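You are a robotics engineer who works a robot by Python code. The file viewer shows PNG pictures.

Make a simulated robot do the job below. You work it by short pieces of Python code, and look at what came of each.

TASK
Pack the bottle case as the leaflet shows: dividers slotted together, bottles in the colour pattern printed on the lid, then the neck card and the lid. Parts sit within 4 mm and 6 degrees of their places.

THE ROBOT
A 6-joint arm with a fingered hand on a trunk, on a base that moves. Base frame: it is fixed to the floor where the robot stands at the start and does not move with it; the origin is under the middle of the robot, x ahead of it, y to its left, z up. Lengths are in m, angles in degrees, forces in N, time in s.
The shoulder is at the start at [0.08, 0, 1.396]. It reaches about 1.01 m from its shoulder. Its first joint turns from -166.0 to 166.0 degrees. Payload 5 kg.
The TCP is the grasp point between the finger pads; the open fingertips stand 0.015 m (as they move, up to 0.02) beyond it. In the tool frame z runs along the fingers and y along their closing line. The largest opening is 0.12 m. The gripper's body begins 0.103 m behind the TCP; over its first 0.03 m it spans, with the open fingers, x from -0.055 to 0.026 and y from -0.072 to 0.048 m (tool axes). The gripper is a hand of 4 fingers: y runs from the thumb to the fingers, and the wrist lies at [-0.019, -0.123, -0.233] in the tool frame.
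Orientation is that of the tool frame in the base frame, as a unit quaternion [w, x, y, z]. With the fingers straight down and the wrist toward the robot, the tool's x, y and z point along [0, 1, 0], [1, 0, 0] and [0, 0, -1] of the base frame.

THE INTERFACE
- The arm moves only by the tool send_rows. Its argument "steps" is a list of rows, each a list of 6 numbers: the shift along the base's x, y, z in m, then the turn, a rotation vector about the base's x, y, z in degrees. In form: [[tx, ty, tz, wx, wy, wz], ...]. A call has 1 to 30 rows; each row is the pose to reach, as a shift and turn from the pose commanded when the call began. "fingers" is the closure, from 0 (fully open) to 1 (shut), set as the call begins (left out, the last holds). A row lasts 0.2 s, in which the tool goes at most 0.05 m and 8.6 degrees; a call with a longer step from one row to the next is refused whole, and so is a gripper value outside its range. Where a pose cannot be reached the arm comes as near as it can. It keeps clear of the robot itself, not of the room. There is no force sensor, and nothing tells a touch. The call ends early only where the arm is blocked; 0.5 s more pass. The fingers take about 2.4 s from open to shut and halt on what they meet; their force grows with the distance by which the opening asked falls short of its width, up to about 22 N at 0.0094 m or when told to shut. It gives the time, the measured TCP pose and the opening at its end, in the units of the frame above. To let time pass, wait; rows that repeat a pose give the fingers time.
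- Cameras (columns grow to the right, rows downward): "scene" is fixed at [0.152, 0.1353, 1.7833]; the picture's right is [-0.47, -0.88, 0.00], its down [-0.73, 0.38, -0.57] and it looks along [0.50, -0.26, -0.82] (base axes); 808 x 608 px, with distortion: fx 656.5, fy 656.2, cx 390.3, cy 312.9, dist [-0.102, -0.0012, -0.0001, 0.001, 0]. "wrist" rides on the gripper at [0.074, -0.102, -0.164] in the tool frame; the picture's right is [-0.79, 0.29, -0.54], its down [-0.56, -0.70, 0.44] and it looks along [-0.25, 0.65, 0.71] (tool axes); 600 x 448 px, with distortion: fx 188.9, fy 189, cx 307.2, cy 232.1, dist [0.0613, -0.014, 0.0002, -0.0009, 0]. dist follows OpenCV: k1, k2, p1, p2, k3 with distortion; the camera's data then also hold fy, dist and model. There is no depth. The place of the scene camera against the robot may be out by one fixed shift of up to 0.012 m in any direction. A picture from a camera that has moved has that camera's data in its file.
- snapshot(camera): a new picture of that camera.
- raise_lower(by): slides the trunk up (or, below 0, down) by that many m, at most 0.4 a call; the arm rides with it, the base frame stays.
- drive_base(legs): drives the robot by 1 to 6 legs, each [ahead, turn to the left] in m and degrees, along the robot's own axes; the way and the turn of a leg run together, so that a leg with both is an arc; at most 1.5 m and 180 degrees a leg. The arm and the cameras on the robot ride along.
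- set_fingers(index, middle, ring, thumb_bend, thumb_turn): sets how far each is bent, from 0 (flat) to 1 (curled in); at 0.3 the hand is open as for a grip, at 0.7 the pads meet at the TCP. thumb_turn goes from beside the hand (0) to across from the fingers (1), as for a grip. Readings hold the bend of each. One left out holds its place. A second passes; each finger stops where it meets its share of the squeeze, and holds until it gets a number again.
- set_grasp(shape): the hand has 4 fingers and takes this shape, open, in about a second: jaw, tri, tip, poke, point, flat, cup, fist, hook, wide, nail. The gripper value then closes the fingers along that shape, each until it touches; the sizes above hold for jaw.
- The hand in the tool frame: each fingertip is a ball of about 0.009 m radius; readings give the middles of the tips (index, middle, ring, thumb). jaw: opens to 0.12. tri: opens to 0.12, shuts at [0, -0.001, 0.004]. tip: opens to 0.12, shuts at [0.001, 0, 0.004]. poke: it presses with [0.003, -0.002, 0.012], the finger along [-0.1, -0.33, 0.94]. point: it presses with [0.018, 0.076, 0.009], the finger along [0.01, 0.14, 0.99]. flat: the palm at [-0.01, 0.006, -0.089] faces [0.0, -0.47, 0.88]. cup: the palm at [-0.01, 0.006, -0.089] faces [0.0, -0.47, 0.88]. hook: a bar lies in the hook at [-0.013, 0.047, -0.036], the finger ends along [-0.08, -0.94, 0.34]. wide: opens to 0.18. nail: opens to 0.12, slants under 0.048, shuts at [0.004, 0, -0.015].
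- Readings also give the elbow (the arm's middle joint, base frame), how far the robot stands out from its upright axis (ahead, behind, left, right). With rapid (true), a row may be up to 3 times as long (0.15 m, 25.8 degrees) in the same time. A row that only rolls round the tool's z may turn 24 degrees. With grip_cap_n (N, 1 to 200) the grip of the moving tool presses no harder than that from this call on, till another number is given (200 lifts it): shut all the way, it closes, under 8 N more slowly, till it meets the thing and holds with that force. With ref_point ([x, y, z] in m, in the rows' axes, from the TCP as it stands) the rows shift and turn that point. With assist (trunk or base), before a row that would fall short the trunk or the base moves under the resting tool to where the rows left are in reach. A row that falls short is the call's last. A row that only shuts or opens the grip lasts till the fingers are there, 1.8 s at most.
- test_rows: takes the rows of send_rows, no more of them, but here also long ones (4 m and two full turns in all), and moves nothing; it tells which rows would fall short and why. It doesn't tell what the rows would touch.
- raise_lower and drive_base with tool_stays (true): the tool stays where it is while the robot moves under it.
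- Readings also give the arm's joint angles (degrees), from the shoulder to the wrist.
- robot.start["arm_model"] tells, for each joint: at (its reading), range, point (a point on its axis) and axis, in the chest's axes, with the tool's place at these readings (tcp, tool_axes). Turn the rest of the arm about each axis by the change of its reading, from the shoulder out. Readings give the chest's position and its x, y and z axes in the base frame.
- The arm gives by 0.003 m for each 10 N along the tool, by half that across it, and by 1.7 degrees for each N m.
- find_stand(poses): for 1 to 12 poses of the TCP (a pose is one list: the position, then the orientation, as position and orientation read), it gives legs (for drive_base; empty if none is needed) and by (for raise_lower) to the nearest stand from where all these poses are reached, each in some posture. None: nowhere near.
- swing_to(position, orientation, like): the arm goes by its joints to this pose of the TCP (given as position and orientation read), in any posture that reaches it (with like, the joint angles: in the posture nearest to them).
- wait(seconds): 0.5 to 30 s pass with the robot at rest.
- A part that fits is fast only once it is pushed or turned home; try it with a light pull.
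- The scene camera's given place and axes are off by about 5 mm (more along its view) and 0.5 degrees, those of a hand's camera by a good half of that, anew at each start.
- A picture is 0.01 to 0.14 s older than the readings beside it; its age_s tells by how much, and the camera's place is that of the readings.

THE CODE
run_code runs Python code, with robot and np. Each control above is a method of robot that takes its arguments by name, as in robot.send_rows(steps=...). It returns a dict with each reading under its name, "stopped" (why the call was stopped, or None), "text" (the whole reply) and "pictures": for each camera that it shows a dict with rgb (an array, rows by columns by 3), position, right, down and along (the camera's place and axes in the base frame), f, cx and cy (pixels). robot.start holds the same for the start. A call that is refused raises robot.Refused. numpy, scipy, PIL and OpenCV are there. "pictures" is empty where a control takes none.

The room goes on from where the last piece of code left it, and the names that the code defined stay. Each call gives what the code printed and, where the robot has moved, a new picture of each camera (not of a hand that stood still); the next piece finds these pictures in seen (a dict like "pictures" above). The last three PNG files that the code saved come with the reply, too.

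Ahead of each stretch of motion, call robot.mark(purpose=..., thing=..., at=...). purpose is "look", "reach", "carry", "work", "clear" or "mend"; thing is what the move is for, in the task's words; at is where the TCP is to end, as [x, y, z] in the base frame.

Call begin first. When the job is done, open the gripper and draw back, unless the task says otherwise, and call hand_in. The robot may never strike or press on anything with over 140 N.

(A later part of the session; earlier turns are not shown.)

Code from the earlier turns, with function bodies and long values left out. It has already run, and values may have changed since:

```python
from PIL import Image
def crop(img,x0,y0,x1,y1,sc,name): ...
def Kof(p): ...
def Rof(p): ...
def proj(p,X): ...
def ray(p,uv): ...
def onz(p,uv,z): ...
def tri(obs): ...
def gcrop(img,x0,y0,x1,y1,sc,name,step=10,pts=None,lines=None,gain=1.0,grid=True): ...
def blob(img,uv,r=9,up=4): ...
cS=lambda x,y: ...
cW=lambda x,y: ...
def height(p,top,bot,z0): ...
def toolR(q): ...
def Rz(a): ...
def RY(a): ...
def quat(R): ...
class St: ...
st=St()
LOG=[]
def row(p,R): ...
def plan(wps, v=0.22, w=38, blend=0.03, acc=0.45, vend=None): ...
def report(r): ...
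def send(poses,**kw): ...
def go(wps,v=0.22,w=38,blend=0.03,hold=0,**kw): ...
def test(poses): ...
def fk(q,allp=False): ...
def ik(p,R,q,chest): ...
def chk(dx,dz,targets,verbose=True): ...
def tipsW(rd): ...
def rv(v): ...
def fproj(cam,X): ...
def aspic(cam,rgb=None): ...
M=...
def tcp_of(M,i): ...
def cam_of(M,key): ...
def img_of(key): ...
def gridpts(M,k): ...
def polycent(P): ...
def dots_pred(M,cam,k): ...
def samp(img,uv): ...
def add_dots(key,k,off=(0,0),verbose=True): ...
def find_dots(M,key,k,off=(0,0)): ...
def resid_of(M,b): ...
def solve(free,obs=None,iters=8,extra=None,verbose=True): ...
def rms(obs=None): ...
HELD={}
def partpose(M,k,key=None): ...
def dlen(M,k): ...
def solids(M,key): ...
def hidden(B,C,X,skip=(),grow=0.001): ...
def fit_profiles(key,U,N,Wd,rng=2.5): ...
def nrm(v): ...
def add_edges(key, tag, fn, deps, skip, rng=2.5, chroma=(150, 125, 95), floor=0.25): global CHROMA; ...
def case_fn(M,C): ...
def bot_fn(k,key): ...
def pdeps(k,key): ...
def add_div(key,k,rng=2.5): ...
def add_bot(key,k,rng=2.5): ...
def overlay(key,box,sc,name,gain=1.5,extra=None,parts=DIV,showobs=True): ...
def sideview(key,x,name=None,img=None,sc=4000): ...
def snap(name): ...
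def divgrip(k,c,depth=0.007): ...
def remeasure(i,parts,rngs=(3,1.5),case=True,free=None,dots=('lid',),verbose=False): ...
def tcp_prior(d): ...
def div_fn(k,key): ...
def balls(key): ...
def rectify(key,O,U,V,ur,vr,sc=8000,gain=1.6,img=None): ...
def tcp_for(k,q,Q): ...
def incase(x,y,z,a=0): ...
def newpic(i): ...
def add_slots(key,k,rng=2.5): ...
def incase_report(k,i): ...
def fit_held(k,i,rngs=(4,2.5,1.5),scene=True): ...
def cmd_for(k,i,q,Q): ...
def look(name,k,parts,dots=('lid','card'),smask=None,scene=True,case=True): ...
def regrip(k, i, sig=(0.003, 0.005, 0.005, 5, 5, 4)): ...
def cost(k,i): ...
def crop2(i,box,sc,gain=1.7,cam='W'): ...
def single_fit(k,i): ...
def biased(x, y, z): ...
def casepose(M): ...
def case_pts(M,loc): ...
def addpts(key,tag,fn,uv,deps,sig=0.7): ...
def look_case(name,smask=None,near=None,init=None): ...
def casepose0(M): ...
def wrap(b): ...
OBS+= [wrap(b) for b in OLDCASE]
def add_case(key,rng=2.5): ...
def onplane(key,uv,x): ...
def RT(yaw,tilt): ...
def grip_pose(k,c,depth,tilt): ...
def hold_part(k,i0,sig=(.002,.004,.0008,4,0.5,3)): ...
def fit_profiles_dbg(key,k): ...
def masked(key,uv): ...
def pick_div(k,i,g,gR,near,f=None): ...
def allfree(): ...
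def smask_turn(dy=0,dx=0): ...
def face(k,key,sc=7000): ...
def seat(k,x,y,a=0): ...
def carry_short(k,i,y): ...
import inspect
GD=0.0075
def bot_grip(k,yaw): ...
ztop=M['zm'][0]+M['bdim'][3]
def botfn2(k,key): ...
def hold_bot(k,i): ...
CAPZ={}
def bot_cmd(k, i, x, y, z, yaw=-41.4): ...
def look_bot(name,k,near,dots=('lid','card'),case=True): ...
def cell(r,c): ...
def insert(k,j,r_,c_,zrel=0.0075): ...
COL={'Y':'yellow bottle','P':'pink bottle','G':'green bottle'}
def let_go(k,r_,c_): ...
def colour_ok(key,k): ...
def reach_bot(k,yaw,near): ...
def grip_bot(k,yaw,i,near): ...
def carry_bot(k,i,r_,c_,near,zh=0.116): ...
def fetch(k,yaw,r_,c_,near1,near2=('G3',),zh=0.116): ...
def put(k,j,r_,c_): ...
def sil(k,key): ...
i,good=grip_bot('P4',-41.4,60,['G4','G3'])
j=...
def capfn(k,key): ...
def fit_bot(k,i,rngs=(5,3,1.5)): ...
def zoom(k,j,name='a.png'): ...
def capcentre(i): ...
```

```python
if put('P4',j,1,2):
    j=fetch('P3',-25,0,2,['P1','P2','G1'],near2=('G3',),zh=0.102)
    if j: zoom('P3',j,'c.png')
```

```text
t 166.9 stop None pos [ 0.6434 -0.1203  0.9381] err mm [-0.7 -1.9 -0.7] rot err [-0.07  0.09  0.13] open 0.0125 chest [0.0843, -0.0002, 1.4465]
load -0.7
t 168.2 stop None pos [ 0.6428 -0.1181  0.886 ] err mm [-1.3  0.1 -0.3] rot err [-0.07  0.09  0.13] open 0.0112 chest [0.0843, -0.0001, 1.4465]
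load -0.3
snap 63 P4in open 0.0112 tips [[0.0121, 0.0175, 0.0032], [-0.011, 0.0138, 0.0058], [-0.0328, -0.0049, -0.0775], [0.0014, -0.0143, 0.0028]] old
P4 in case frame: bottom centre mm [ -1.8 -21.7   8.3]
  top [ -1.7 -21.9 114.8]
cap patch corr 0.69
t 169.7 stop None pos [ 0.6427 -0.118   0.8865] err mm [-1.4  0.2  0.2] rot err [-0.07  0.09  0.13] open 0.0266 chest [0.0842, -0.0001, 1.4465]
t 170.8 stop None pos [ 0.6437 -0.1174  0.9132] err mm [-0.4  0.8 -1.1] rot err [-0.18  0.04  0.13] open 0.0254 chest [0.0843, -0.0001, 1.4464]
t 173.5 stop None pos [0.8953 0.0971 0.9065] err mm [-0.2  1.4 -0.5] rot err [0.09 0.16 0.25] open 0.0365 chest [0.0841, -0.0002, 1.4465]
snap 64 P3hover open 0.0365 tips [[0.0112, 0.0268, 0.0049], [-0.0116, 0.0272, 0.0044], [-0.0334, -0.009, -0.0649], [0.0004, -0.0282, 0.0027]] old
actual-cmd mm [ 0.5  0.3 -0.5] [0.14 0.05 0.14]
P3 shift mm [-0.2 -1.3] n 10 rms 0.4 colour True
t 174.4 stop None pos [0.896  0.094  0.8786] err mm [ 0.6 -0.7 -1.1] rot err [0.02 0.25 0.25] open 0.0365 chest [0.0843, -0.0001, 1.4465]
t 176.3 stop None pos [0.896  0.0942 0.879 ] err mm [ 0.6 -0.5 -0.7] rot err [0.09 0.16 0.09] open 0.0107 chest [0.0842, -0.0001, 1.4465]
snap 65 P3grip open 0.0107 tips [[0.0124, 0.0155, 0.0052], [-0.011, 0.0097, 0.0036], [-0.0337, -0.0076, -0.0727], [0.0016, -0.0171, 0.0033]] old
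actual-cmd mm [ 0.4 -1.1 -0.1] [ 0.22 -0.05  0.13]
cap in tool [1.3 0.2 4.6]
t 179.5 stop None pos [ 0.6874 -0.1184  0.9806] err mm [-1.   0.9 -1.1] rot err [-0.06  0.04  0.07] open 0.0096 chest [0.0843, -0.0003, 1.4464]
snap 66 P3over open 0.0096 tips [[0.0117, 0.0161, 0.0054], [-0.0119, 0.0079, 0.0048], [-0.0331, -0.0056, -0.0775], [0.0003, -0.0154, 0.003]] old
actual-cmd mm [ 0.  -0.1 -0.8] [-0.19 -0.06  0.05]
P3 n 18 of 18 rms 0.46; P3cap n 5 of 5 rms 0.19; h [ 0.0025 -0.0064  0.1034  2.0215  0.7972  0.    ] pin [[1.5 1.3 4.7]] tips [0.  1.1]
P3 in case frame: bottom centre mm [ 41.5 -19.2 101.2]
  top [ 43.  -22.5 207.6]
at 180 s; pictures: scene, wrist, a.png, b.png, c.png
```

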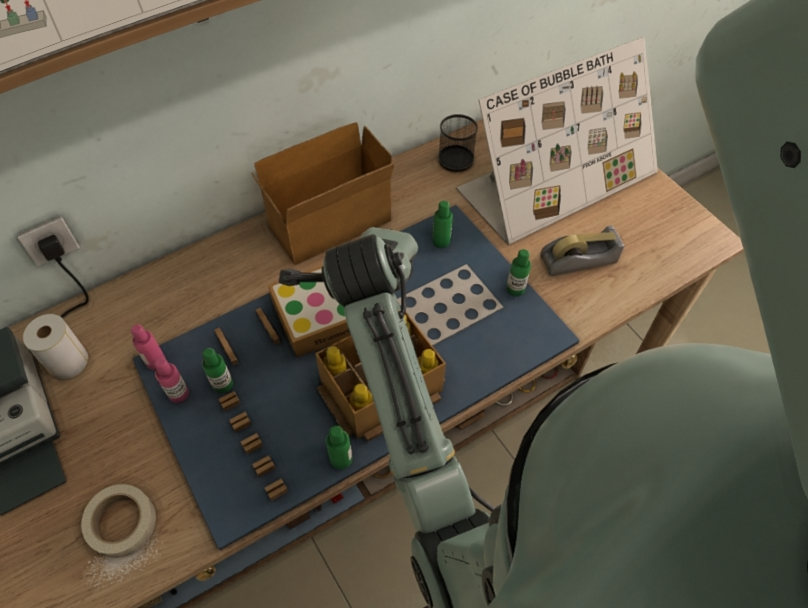

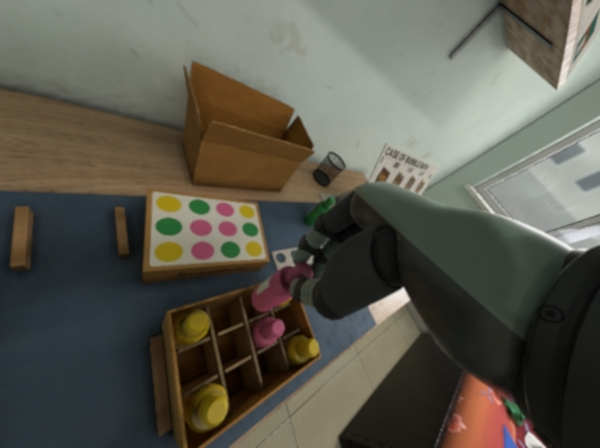

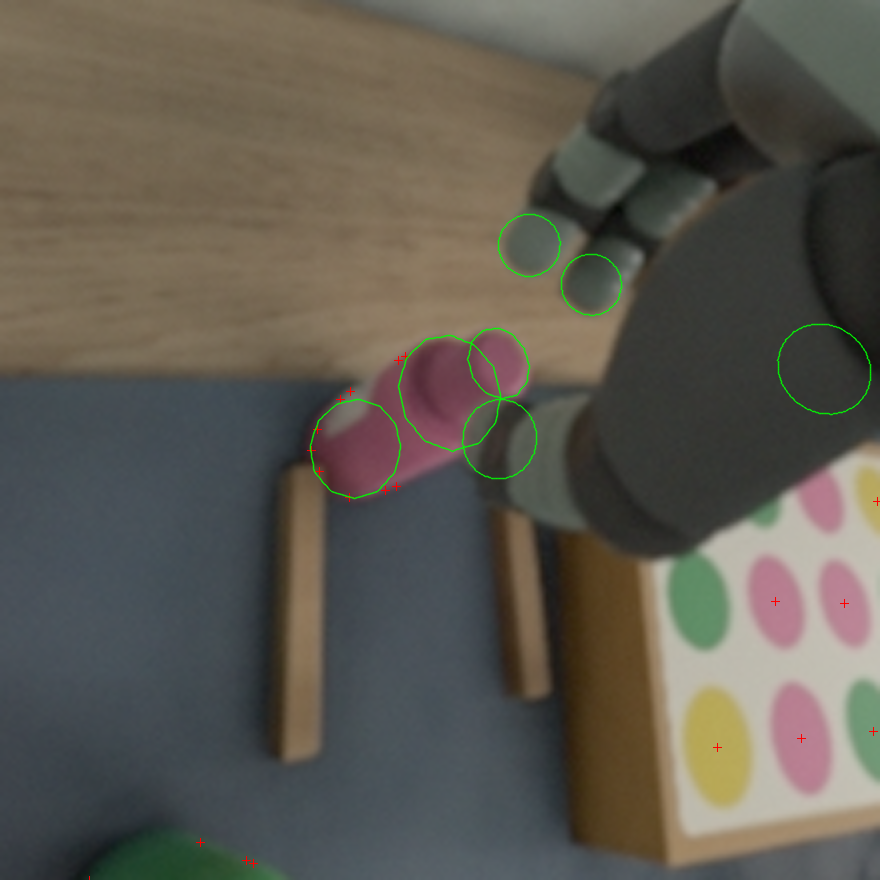

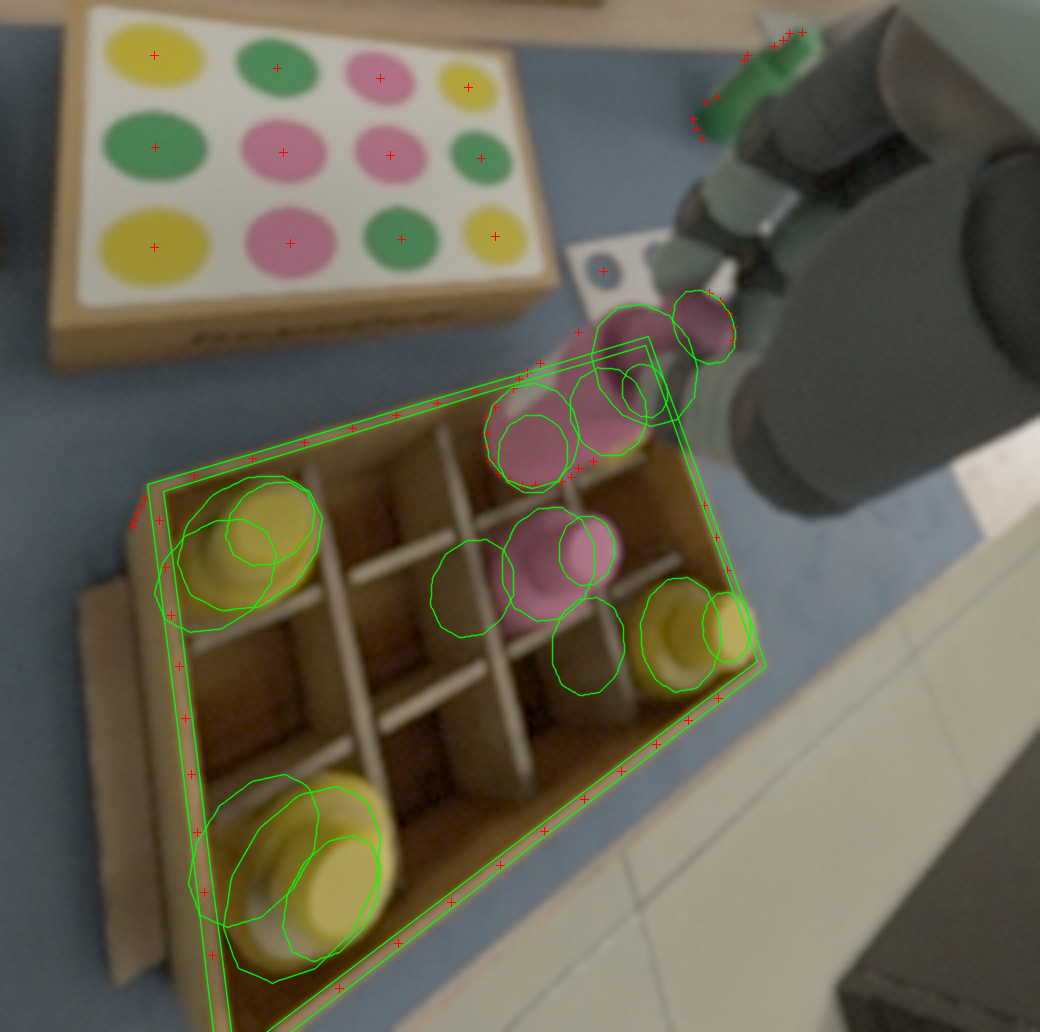

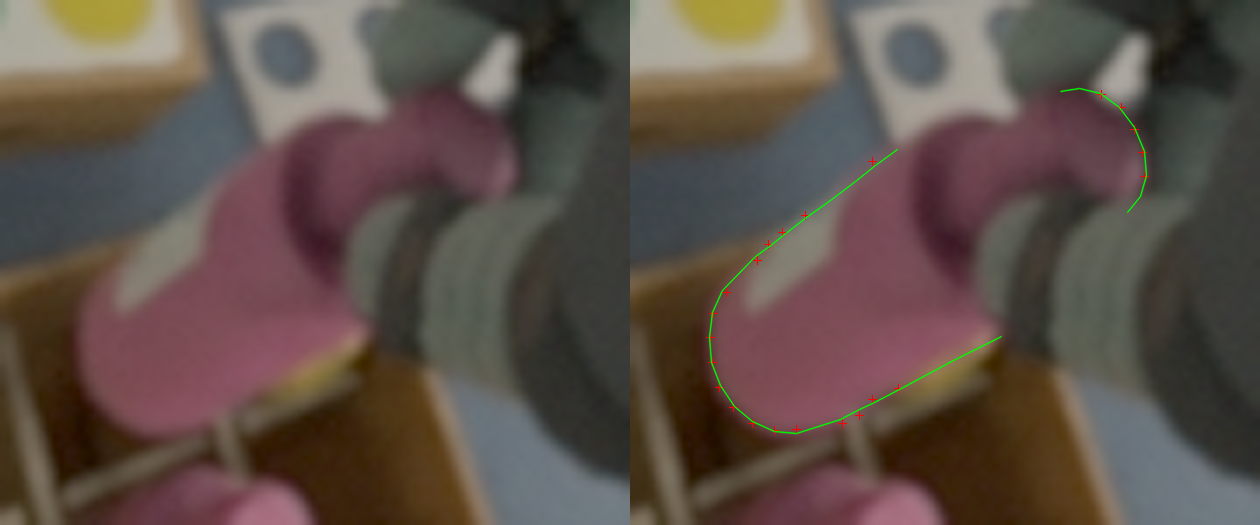

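```python
def grip_bot(k,yaw,i,near):
    g,gR=bot_grip(k,yaw);p,R=tcp_of(M,i);off=st.p-p
    go([(g+off*[1,1,.5]+[0.0002,0.0003,0.0003],gR,0.07)])
    r=send([(st.p,st.R)],fingers=0.94)
    i=look(k+'grip',None,near,case=False)
    p,R=tcp_of(M,i);print('cap in tool',((np.r_[M[k],ztop-GD]-p)@R*1e3).round(1))
    return i,0.0095<r['opening']<0.0175
if put('P3',j,0,2):
    j=fetch('P1',-12,1,1,['P2','G1'],near2=('G3',),zh=0.102)
    if j: zoom('P1',j,'c.png')
```

```text
t 181.2 stop None pos [ 0.6878 -0.1185  0.9396] err mm [ 0.   0.2 -0.9] rot err [0.01 0.23 0.1 ] open 0.0096 chest [0.0843, -0.0001, 1.4464]
load -0.9
t 182.6 stop None pos [ 0.6854 -0.1192  0.8883] err mm [-2.5 -0.7  0.3] rot err [0.11 0.27 0.1 ] open 0.0097 chest [0.0843, -0.0002, 1.4465]
load 0.3
snap 67 P3in open 0.0097 tips [[0.0117, 0.0161, 0.0054], [-0.0119, 0.0079, 0.0048], [-0.0331, -0.0056, -0.0775], [0.0003, -0.0154, 0.003]] old
P3 in case frame: bottom centre mm [ 40.6 -20.9   8.3]
  top [ 41.2 -21.7 114.8]
cap patch corr 0.38
t 184.1 stop None pos [ 0.6856 -0.1191  0.8885] err mm [-2.3 -0.6  0.5] rot err [0.01 0.23 0.1 ] open 0.0227 chest [0.0842, -0.0001, 1.4464]
t 185.0 stop None pos [ 0.6875 -0.119   0.9144] err mm [-0.4 -0.5 -1.6] rot err [0.21 0.06 0.11] open 0.0227 chest [0.0842, -0.0001, 1.4464]
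t 188.1 stop None pos [0.8788 0.2385 0.9063] err mm [-1.9 -1.4 -0.7] rot err [-0.21  0.08 -0.18] open 0.0335 chest [0.0843, 0.0001, 1.4465]
snap 68 P1hover open 0.0335 tips [[0.0113, 0.0268, 0.0052], [-0.0109, 0.0265, 0.0056], [-0.0327, -0.0077, -0.0665], [-0.0006, -0.0276, 0.0035]] old
actual-cmd mm [-1.3 -1.2 -1.5] [-0.12 -0.07 -0.27]
P1 shift mm [ 0.4 -0.9] n 9 rms 0.52 colour True
t 189.2 stop None pos [0.8824 0.2396 0.8806] err mm [-0.  -1.4  0.6] rot err [-0.21  0.08 -0.18] open 0.0335 chest [0.0843, -0.0, 1.4464]
t 190.5 stop None pos [0.8824 0.2395 0.8802] err mm [-0.  -1.5  0.2] rot err [-0.21  0.08 -0.18] open 0.014 chest [0.0843, -0.0, 1.4464]
snap 69 P1grip open 0.014 tips [[0.0119, 0.0146, 0.0052], [-0.012, 0.0149, 0.0048], [-0.0329, -0.0081, -0.0709], [-0.0005, -0.0161, 0.003]] old
actual-cmd mm [-0.8 -0.8 -1.1] [-0.04 -0.06 -0.27]
cap in tool [-0.5  0.6  3.9]
t 194.3 stop None pos [ 0.6439 -0.0786  0.9796] err mm [-0.9 -0.  -1.3] rot err [0.21 0.23 0.07] open 0.0121 chest [0.0844, -0.0002, 1.4465]
snap 70 P1over open 0.0121 tips [[0.0119, 0.0146, 0.0052], [-0.012, 0.0149, 0.0048], [-0.0335, -0.0047, -0.0767], [0.0001, -0.0147, 0.0029]] old
actual-cmd mm [-0.4  0.3 -1.3] [0.15 0.18 0.03]
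P1 n 14 of 16 rms 0.49; P1cap n 4 of 4 rms 0.36; h [-0.0002 -0.0029  0.1026  0.3243 -0.2217 -0.    ] pin [[0.1 2.1 3.8]] tips [0.  1.8]
P1 in case frame: bottom centre mm [  0.1  20.4 100.9]
  top [  1.1  20.  207.4]
at 194 s; pictures: scene, wrist, a.png, b.png, c.png
```

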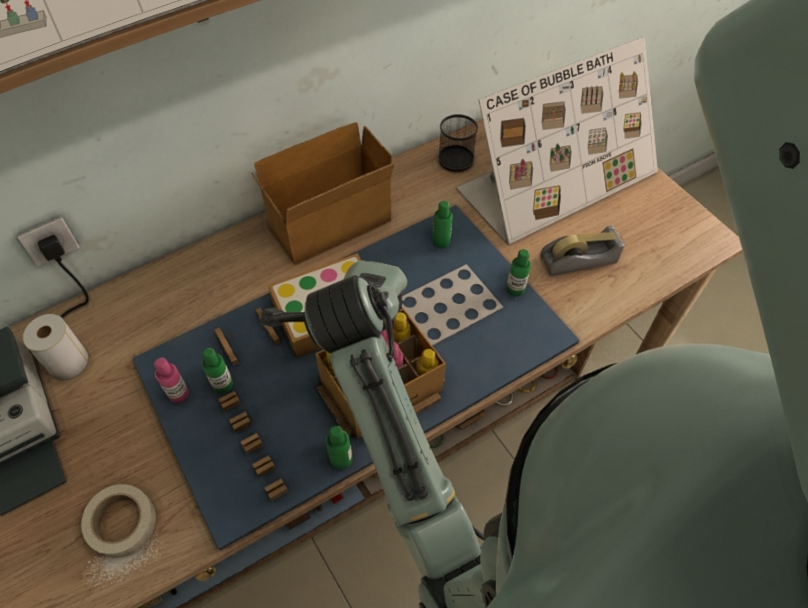

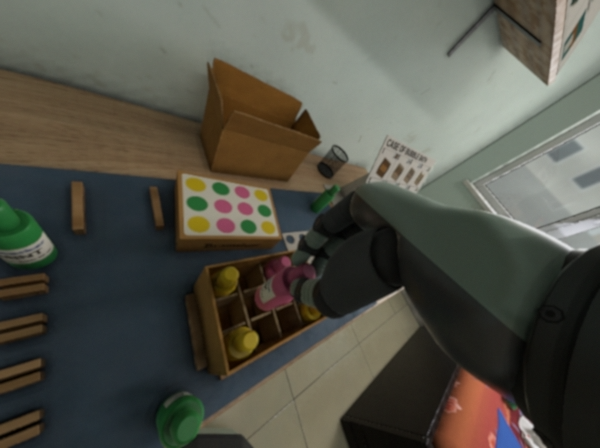

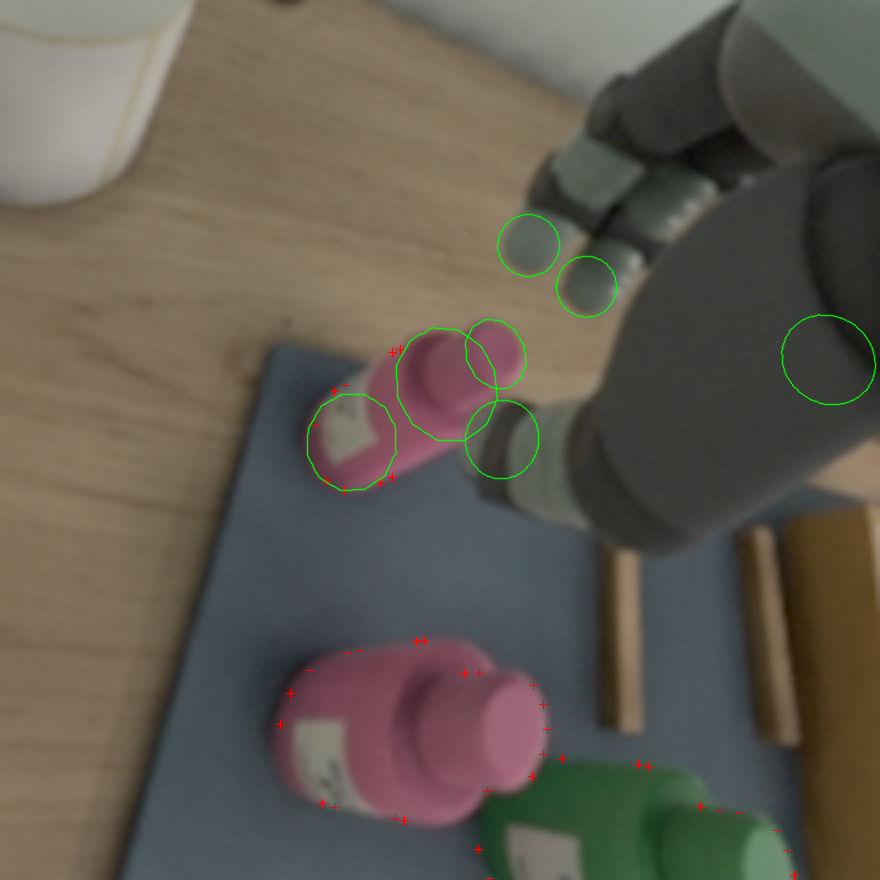

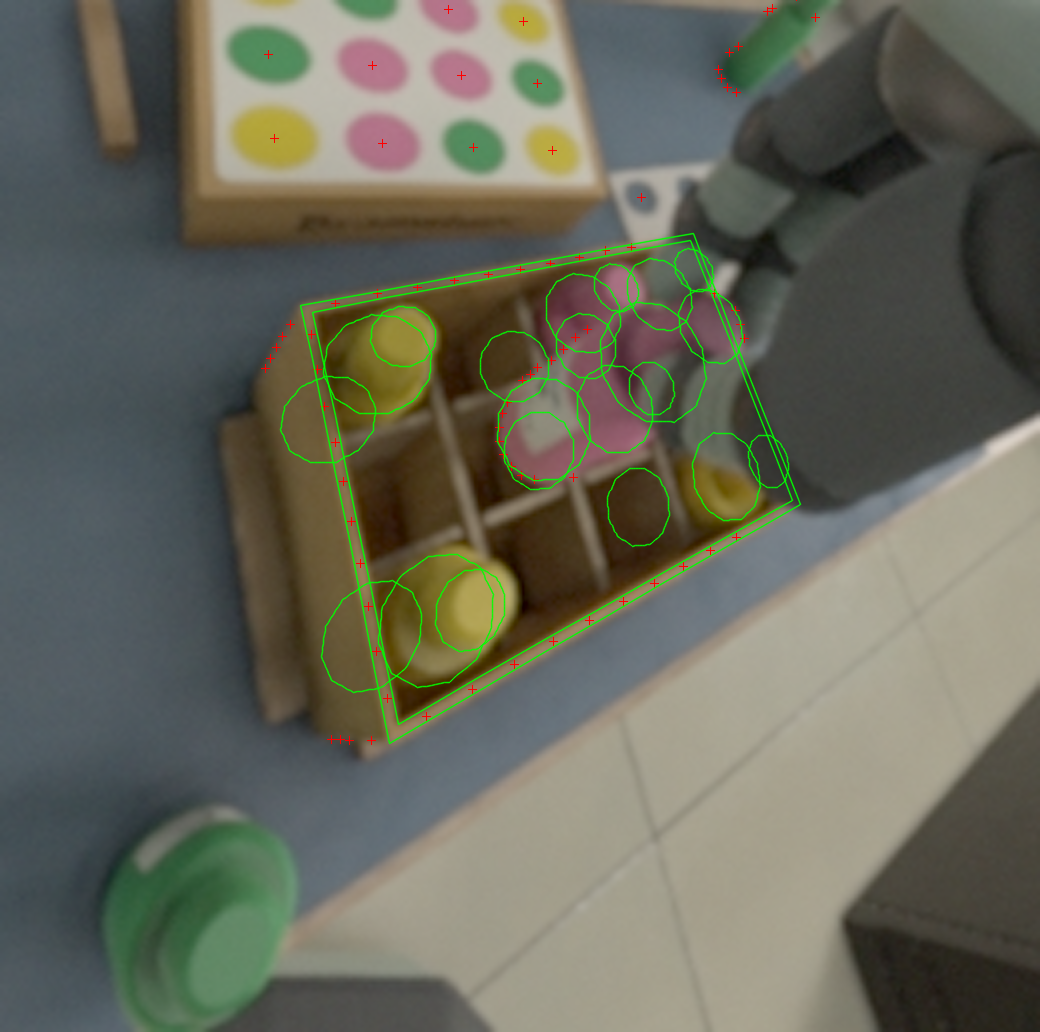

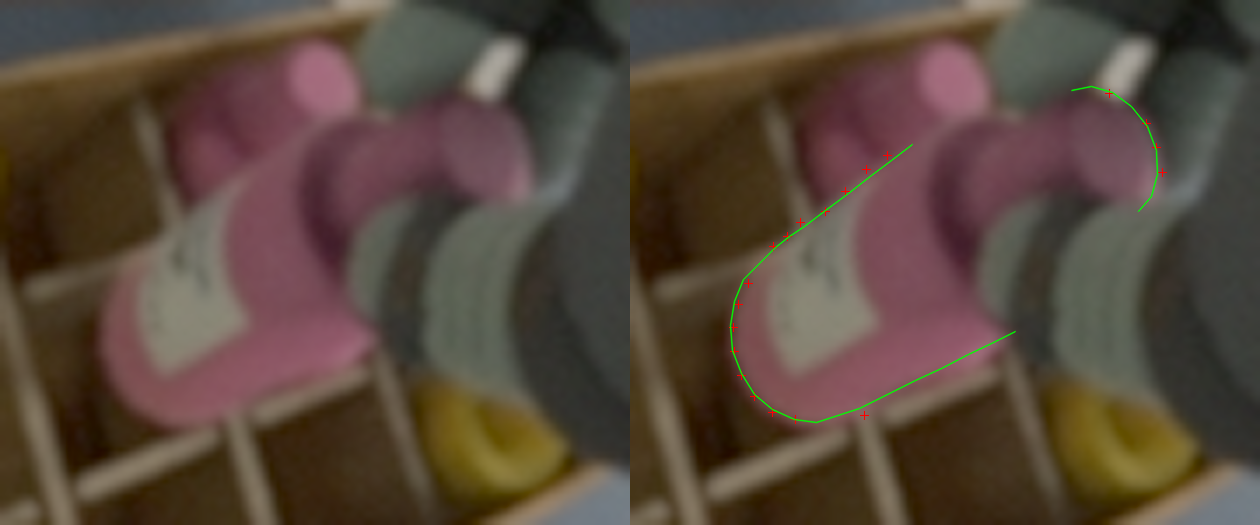

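```python
XR={'Y':0.0,'P':0.0006,'G':0.0002}
def botfn2(k,key):
    def fn(M,C):
        p,R=partpose(M,k,key);rb,rc,hs,ht=M['bdim'];c=(C-p)@R;dd=np.hypot(c[0],c[1]);az=np.arctan2(c[1],c[0]);A=[];T=[]
        r=rb+XR[k[0]];b=np.arccos(min(r/dd,1))
        for sg in (1,-1):
            for z in (.006,.013,.020,.03,.04,.05,.058,.066): A.append([r*np.cos(az+sg*b),r*np.sin(az+sg*b),z]);T.append([0,0,1])
        r=rb+XR[k[0]]*0.4
        for o in range(-60,61,15):
            a=az+np.radians(o);A.append([r*np.cos(a),r*np.sin(a),0.001]);T.append([-np.sin(a),np.cos(a),0])
        A=np.array(A)@R.T+p;return A,A,np.array(T,float)@R.T
    return fn
fit_bot('P1',j,rngs=(2,1.5))
if put('P1',j,1,1):
    j=fetch('P2',-25,2,1,['G1'],near2=('G3',),zh=0.102)
    if j: zoom('P2',j,'c.png')
```

```text
P1 n 15 of 16 rms 0.43; P1cap n 4 of 4 rms 0.39; h [-0.0009 -0.003   0.1026  0.4262 -0.6569 -0.    ] pin [[0.2 2.1 3.8]] tips [0.  1.8]
P1 in case frame: bottom centre mm [ -0.5  20.  100.9]
  top [  1.3  20.  207.4]
t 195.7 stop None pos [ 0.6423 -0.0798  0.9399] err mm [-1.7 -1.2 -0.1] rot err [ 0.05 -0.01  0.27] open 0.0121 chest [0.0842, -0.0001, 1.4464]
load -0.1
t 197.2 stop None pos [ 0.6429 -0.079   0.8873] err mm [-1.2 -0.6 -0.2] rot err [-0.04 -0.06  0.01] open 0.012 chest [0.0842, -0.0001, 1.4465]
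load -0.2
snap 71 P1in open 0.012 tips [[0.0106, 0.0142, 0.0056], [-0.0107, 0.0159, 0.0042], [-0.0335, -0.0047, -0.0767], [-0.0002, -0.0161, 0.0029]] old
P1 in case frame: bottom centre mm [ 0.3 19.   8.6]
  top [ -0.1  19.3 115.1]
cap patch corr 0.63
t 198.7 stop None pos [ 0.643  -0.079   0.8873] err mm [-1.1 -0.6 -0.2] rot err [ 0.06 -0.01  0.01] open 0.0245 chest [0.0842, -0.0001, 1.4465]
t 199.8 stop None pos [ 0.6442 -0.0803  0.9154] err mm [ 0.1 -1.9 -0.1] rot err [ 0.   -0.17  0.01] open 0.0244 chest [0.084, -0.0002, 1.4464]
t 202.7 stop None pos [0.7973 0.2227 0.9066] err mm [-0.  -0.2 -0.4] rot err [-0.1   0.03 -0.01] open 0.0355 chest [0.0841, -0.0001, 1.4465]
snap 72 P2hover open 0.0355 tips [[0.0108, 0.0273, 0.0052], [-0.0109, 0.026, 0.0047], [-0.033, -0.008, -0.0658], [-0.0003, -0.0276, 0.0034]] old
actual-cmd mm [-0.4 -0.9 -0.3] [-0.07  0.02 -0.01]
P2 shift mm [-1.1  1.9] n 8 rms 0.29 colour True
t 203.5 stop None pos [0.7981 0.2249 0.8782] err mm [ 0.7 -0.2 -1.2] rot err [-0.16  0.13 -0.01] open 0.0355 chest [0.0844, 0.0001, 1.4465]
t 204.8 stop None pos [0.7972 0.224  0.8779] err mm [-0.2 -1.1 -1.5] rot err [-0.1   0.03 -0.01] open 0.0143 chest [0.0843, -0.0, 1.4464]
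snap 73 P2grip open 0.0143 tips [[0.0103, 0.0154, 0.0051], [-0.0112, 0.0157, 0.0046], [-0.033, -0.0078, -0.0711], [0.0006, -0.0152, 0.0028]] old
actual-cmd mm [-0.  -1.3 -0.9] [-0.03  0.05 -0.02]
cap in tool [0.1 0.7 3.5]
t 208.4 stop None pos [ 0.6026 -0.0813  0.9803] err mm [ 0.2  0.4 -0.2] rot err [ 0.06  0.08 -0.19] open 0.0139 chest [0.0842, -0.0002, 1.4465]
snap 74 P2over open 0.0139 tips [[0.0113, 0.0139, 0.0043], [-0.0116, 0.0151, 0.0035], [-0.0328, -0.0047, -0.0776], [-0.0001, -0.0159, 0.0027]] old
actual-cmd mm [-0.3 -0.1 -0.2] [ 0.07  0.11 -0.1 ]
P2 n 14 of 15 rms 0.43; P2cap n 2 of 3 rms 0.39; h [-0.0015 -0.0042  0.1023  0.5245 -1.3884 -0.    ] pin [[0.9 1.  3.5]] tips [0.  0.6]
P2 in case frame: bottom centre mm [-44.1  19.5 101.9]
  top [-41.4  20.5 208.3]
at 208 s; pictures: scene, wrist, a.png, b.png, c.png
```

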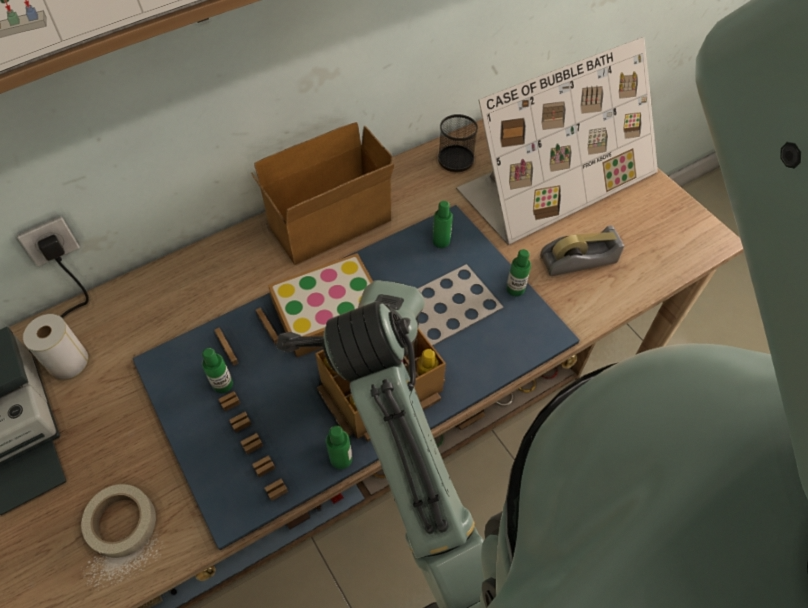

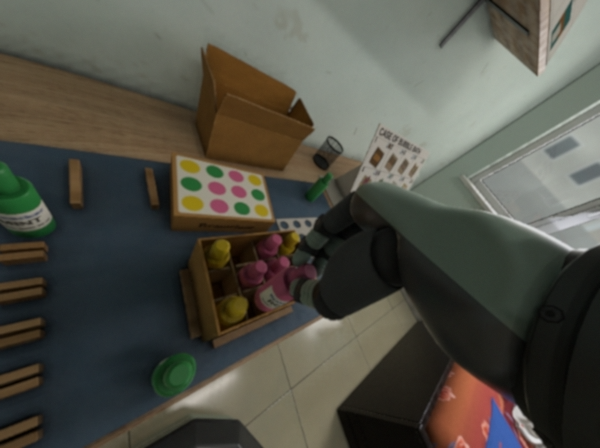

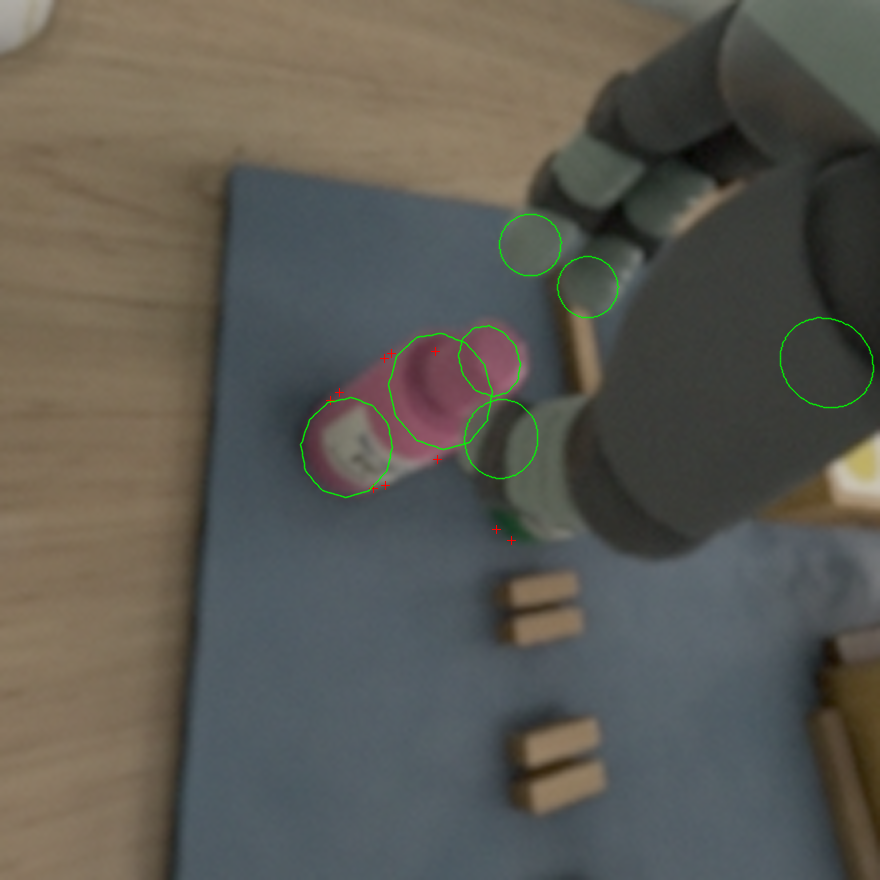

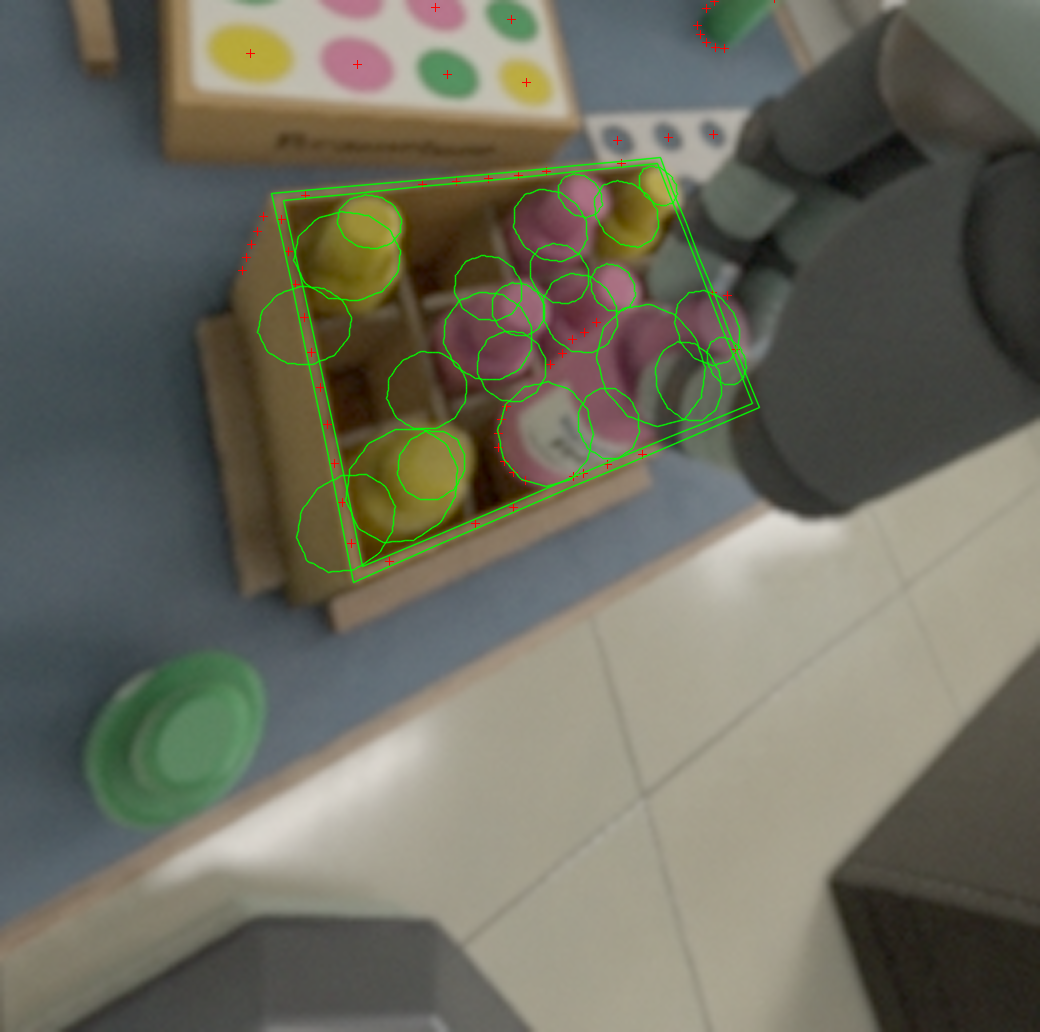

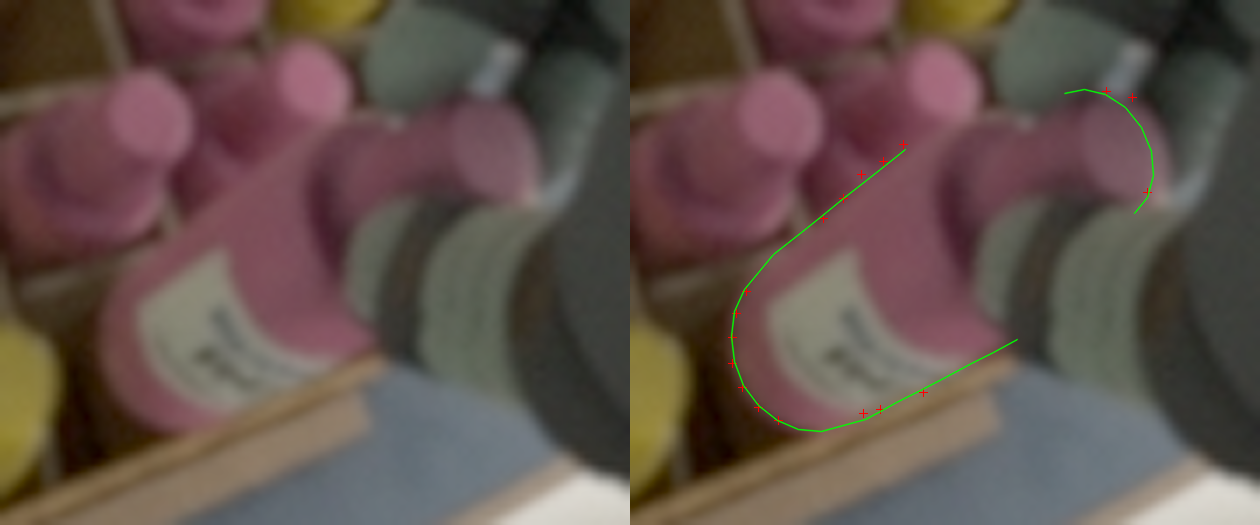

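```python
def carry_bot(k,i,r_,c_,near,zh=0.116):
    hold_bot(k,i);cx,cy=cell(r_,c_)
    tp,tR=bot_cmd(k,None,cx+0.0008,cy,zh)
    robot.mark(purpose="carry",thing=COL[k[0]],at=list(tp-[0,0,zh-0.0075]))
    a=st.p.copy();R_a=st.R.copy();d=nrm((tp-a)*[1,1,0]);zt=1.008
    go([(a+[0,0,0.025],R_a,0.12),(np.r_[(a+d*0.004)[:2],zt],R_a),(np.r_[(tp-d*0.006)[:2],zt+0.002],tR),(tp,tR,0.06)],blend=0.025)
    j=look_bot(k+'over',k,near)
    overlay(('W',j),(130,190,390,448),4,'b.png',parts=[k],gain=1.7)
    return j
if put('P2',j,2,1):
    j=fetch('G2',-35,1,0,['G1'],near2=('G3','G1'),zh=0.102)
    if j: zoom('G2',j,'c.png')
```

```text
t 210.3 stop None pos [ 0.6023 -0.0825  0.939 ] err mm [-0.  -0.4  0.4] rot err [-0.2   0.16 -0.11] open 0.0135 chest [0.0843, -0.0002, 1.4464]
load 0.4
t 211.7 stop None pos [ 0.6018 -0.0825  0.8847] err mm [-0.6 -0.6 -1.4] rot err [-0.2   0.16 -0.11] open 0.0135 chest [0.0843, -0.0001, 1.4464]
load -1.4
snap 75 P2in open 0.0135 tips [[0.0113, 0.0139, 0.0043], [-0.0116, 0.0151, 0.0035], [-0.0328, -0.0047, -0.0776], [-0.0001, -0.0159, 0.0027]] old
P2 in case frame: bottom centre mm [-42.2  19.1   6.2]
  top [-42.1  19.4 112.6]
cap patch corr 0.86
t 213.2 stop None pos [ 0.6017 -0.0825  0.8851] err mm [-0.7 -0.6 -1. ] rot err [-0.2   0.16 -0.11] open 0.0244 chest [0.0842, -0.0001, 1.4465]
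t 214.2 stop None pos [ 0.6017 -0.0844  0.9125] err mm [-0.7 -2.5 -1.6] rot err [-0.2   0.16 -0.11] open 0.0244 chest [0.0842, -0.0001, 1.4464]
t 215.7 stop None pos [0.5539 0.0216 0.9069] err mm [-1.4 -0.1 -0.1] rot err [-0.17 -0.08 -0.08] open 0.0364 chest [0.084, -0.0, 1.4465]
snap 76 G2hover open 0.0364 tips [[0.0111, 0.0267, 0.0045], [-0.0114, 0.0262, 0.0049], [-0.0337, -0.0094, -0.066], [0.0006, -0.027, 0.0032]] old
actual-cmd mm [-1.5 -0.6  0.3] [-0.17 -0.14 -0.08]
G2 shift mm [-0.7  1.3] n 9 rms 0.4 colour True
t 216.6 stop None pos [0.5569 0.0221 0.8793] err mm [ 0.3 -1.   0.2] rot err [-0.12  0.07 -0.08] open 0.0364 chest [0.0841, -0.0001, 1.4464]
t 217.9 stop None pos [0.5566 0.022  0.8789] err mm [-0.  -1.1 -0.2] rot err [-0.07 -0.03 -0.08] open 0.0144 chest [0.0842, -0.0001, 1.4464]
snap 77 G2grip open 0.0144 tips [[0.0109, 0.0138, 0.0043], [-0.0115, 0.0139, 0.0037], [-0.0334, -0.008, -0.0699], [0.0011, -0.017, 0.0035]] old
actual-cmd mm [-0.2 -0.8 -0.3] [-0.07 -0.11 -0.12]
cap in tool [-0.6  0.   3.8]
t 220.4 stop None pos [ 0.6422 -0.0376  0.9797] err mm [-1.2 -1.1 -1.1] rot err [ 0.11 -0.01  0.22] open 0.0144 chest [0.0843, -0.0001, 1.4465]
snap 78 G2over open 0.0144 tips [[0.0109, 0.0138, 0.0043], [-0.0115, 0.0139, 0.0037], [-0.0335, -0.0044, -0.0769], [0.001, -0.0162, 0.0033]] old
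actual-cmd mm [-0.6 -0.4 -1. ] [0.27 0.05 0.15]
G2 n 13 of 13 rms 0.2; G2cap n 7 of 8 rms 0.46; h [-0.001  -0.0056  0.1024  1.5759 -0.8128 -0.    ] pin [[0.4 1.7 3.7]] tips [0.  0.3]
G2 in case frame: bottom centre mm [ -0.9  63.2 101.3]
  top [  2.3  61.7 207.7]
at 220 s; pictures: scene, wrist, a.png, b.png, c.png
```

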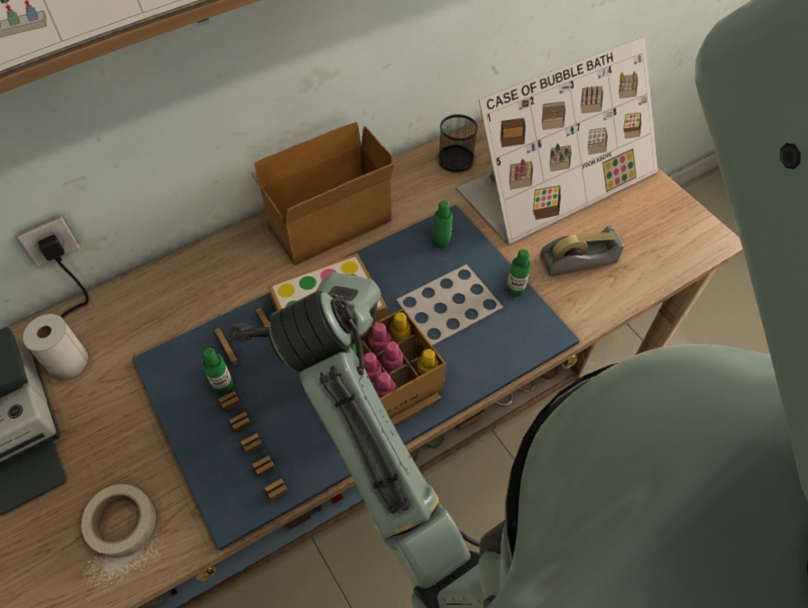

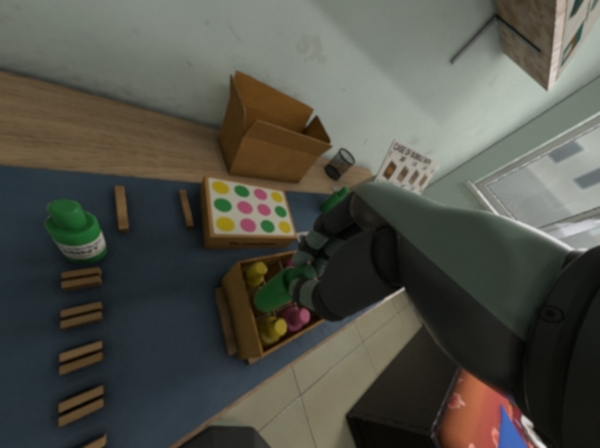

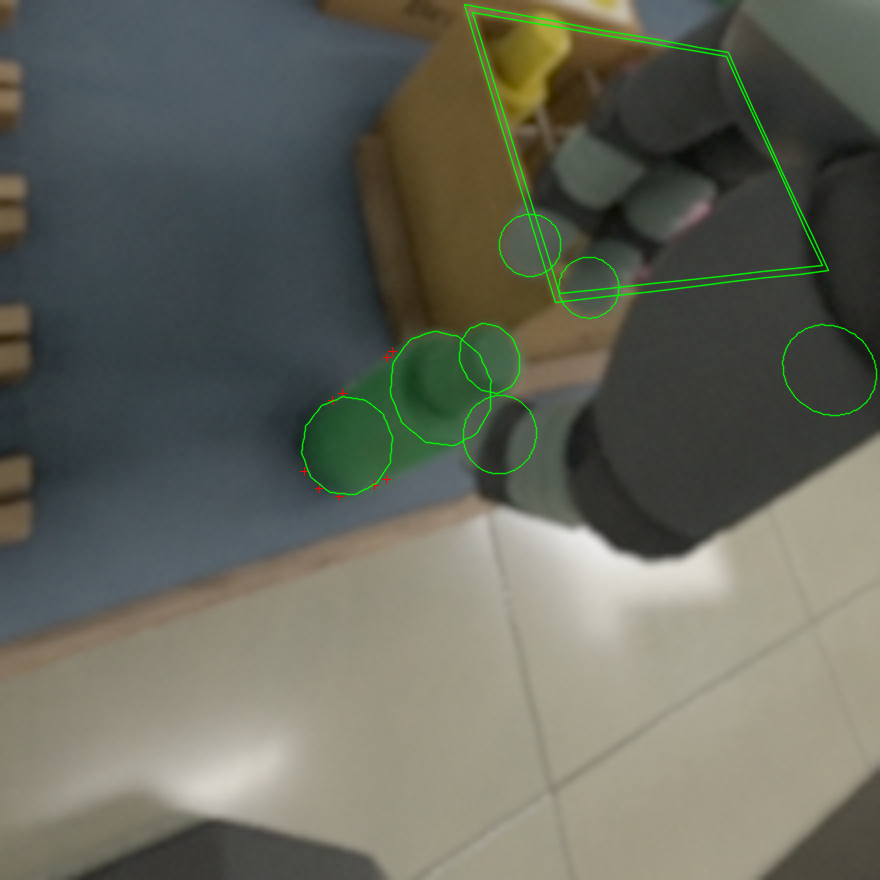

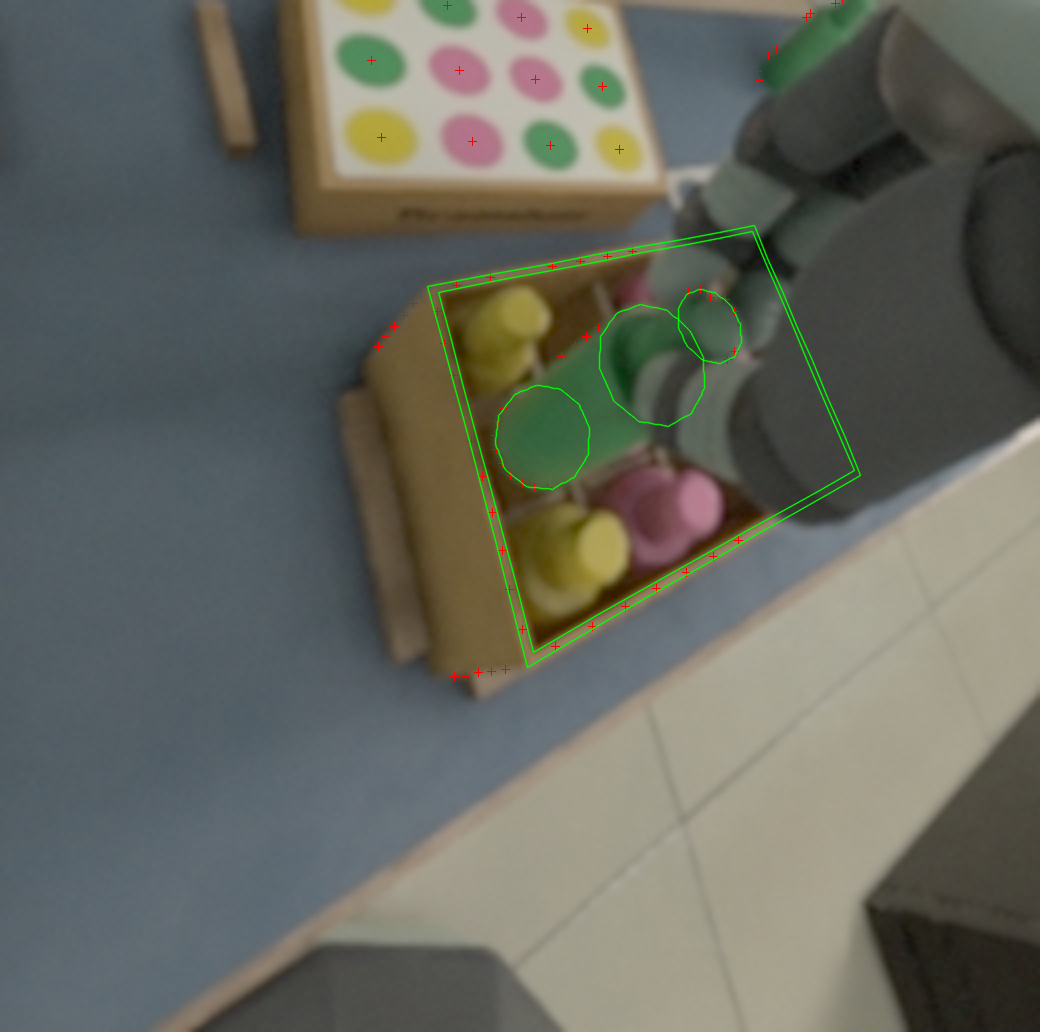

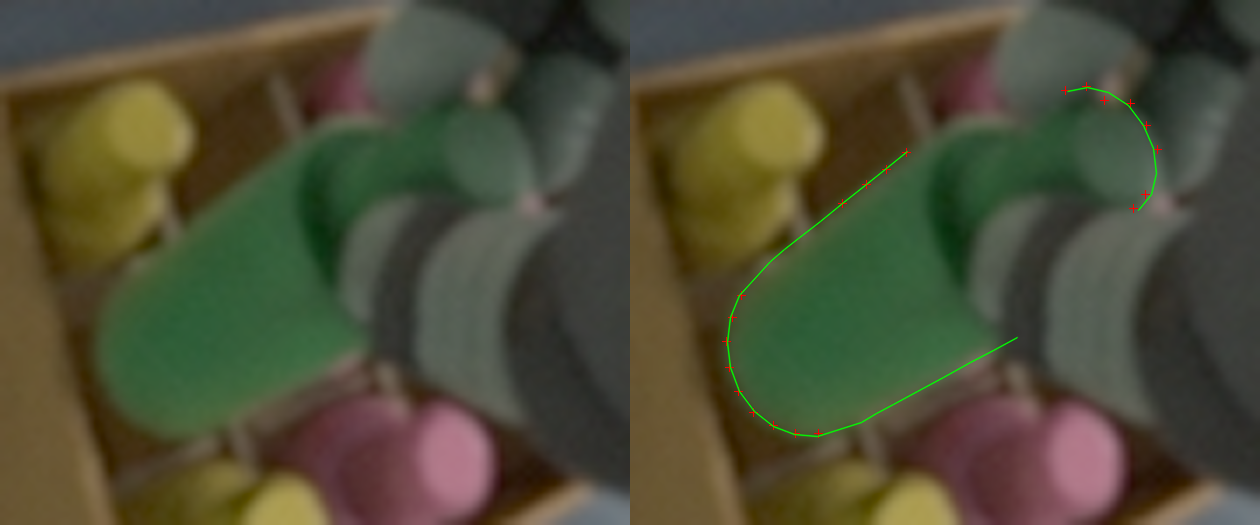

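```python
if put('G2',j,1,0):
    j=fetch('G1',-30,0,1,[],near2=('G3',),zh=0.102)
    if j: zoom('G1',j,'c.png')
```

```text
t 222.2 stop None pos [ 0.6414 -0.0357  0.9386] err mm [-0.3  0.3 -0.9] rot err [ 0.1   0.3  -0.13] open 0.0145 chest [0.0843, -0.0001, 1.4464]
load -0.9
t 223.6 stop None pos [ 0.6407 -0.0352  0.8864] err mm [-1.   0.6 -0.6] rot err [-0.05  0.36 -0.13] open 0.0145 chest [0.0843, -0.0001, 1.4464]
load -0.6
snap 79 G2in open 0.0145 tips [[0.0109, 0.0138, 0.0043], [-0.0115, 0.0139, 0.0037], [-0.0335, -0.0044, -0.0769], [0.001, -0.0162, 0.0033]] old
G2 in case frame: bottom centre mm [-0.7 62.1  7.9]
  top [ -0.3  62.5 114.4]
cap patch corr 0.92
t 225.1 stop None pos [ 0.641  -0.0358  0.8872] err mm [-0.7 -0.   0.2] rot err [-0.    0.25 -0.13] open 0.0239 chest [0.0842, -0.0001, 1.4465]
t 226.2 stop None pos [ 0.6419 -0.0362  0.9141] err mm [ 0.2 -0.4 -0.9] rot err [-0.    0.25 -0.13] open 0.024 chest [0.0843, -0.0001, 1.4464]
t 228.5 stop None pos [0.7758 0.1479 0.9064] err mm [-2.3  1.  -0.6] rot err [ 0.04  0.14 -0.26] open 0.0352 chest [0.0841, 0.0001, 1.4465]
snap 80 G1hover open 0.0352 tips [[0.0121, 0.0265, 0.0032], [-0.0118, 0.0265, 0.0041], [-0.0328, -0.0078, -0.0648], [0.0002, -0.0281, 0.0035]] old
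actual-cmd mm [-2.3  0.9 -1. ] [ 0.04  0.21 -0.24]
G1 shift mm [-2.3  0.7] n 8 rms 0.28 colour True
t 229.4 stop None pos [0.7781 0.1456 0.8793] err mm [-1.3 -1.1 -0.5] rot err [ 0.04  0.14 -0.26] open 0.0352 chest [0.0844, 0.0001, 1.4465]
t 230.7 stop None pos [0.7779 0.1456 0.8792] err mm [-1.5 -1.1 -0.6] rot err [ 0.04  0.14 -0.26] open 0.0149 chest [0.0843, -0.0, 1.4464]
snap 81 G1grip open 0.0149 tips [[0.0112, 0.0171, 0.0045], [-0.0118, 0.0139, 0.004], [-0.0335, -0.0081, -0.0715], [0.0001, -0.0143, 0.0031]] old
actual-cmd mm [-1.2 -1.1 -0.9] [ 0.03  0.04 -0.22]
cap in tool [ 1.1 -0.7  3.8]
t 233.7 stop None pos [ 0.6855 -0.0792  0.9798] err mm [-1.9 -1.1 -1.1] rot err [-0.1   0.06  0.07] open 0.0139 chest [0.0843, -0.0002, 1.4464]
snap 82 G1over open 0.0139 tips [[0.0109, 0.015, 0.0039], [-0.0118, 0.0139, 0.004], [-0.0327, -0.0045, -0.0782], [0.0002, -0.0153, 0.0033]] old
actual-cmd mm [-1.8 -1.  -1.4] [-0.06  0.06  0.18]
G1 n 12 of 12 rms 0.48; G1cap n 4 of 4 rms 0.52; h [-0.0011 -0.0056  0.1023  1.8201 -0.459  -0.    ] pin [[-0.3  1.8  3.6]] tips [0.  1.2]
G1 in case frame: bottom centre mm [ 38.9  18.1 101. ]
  top [ 42.   16.4 207.4]
at 234 s; pictures: scene, wrist, a.png, b.png, c.png
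```

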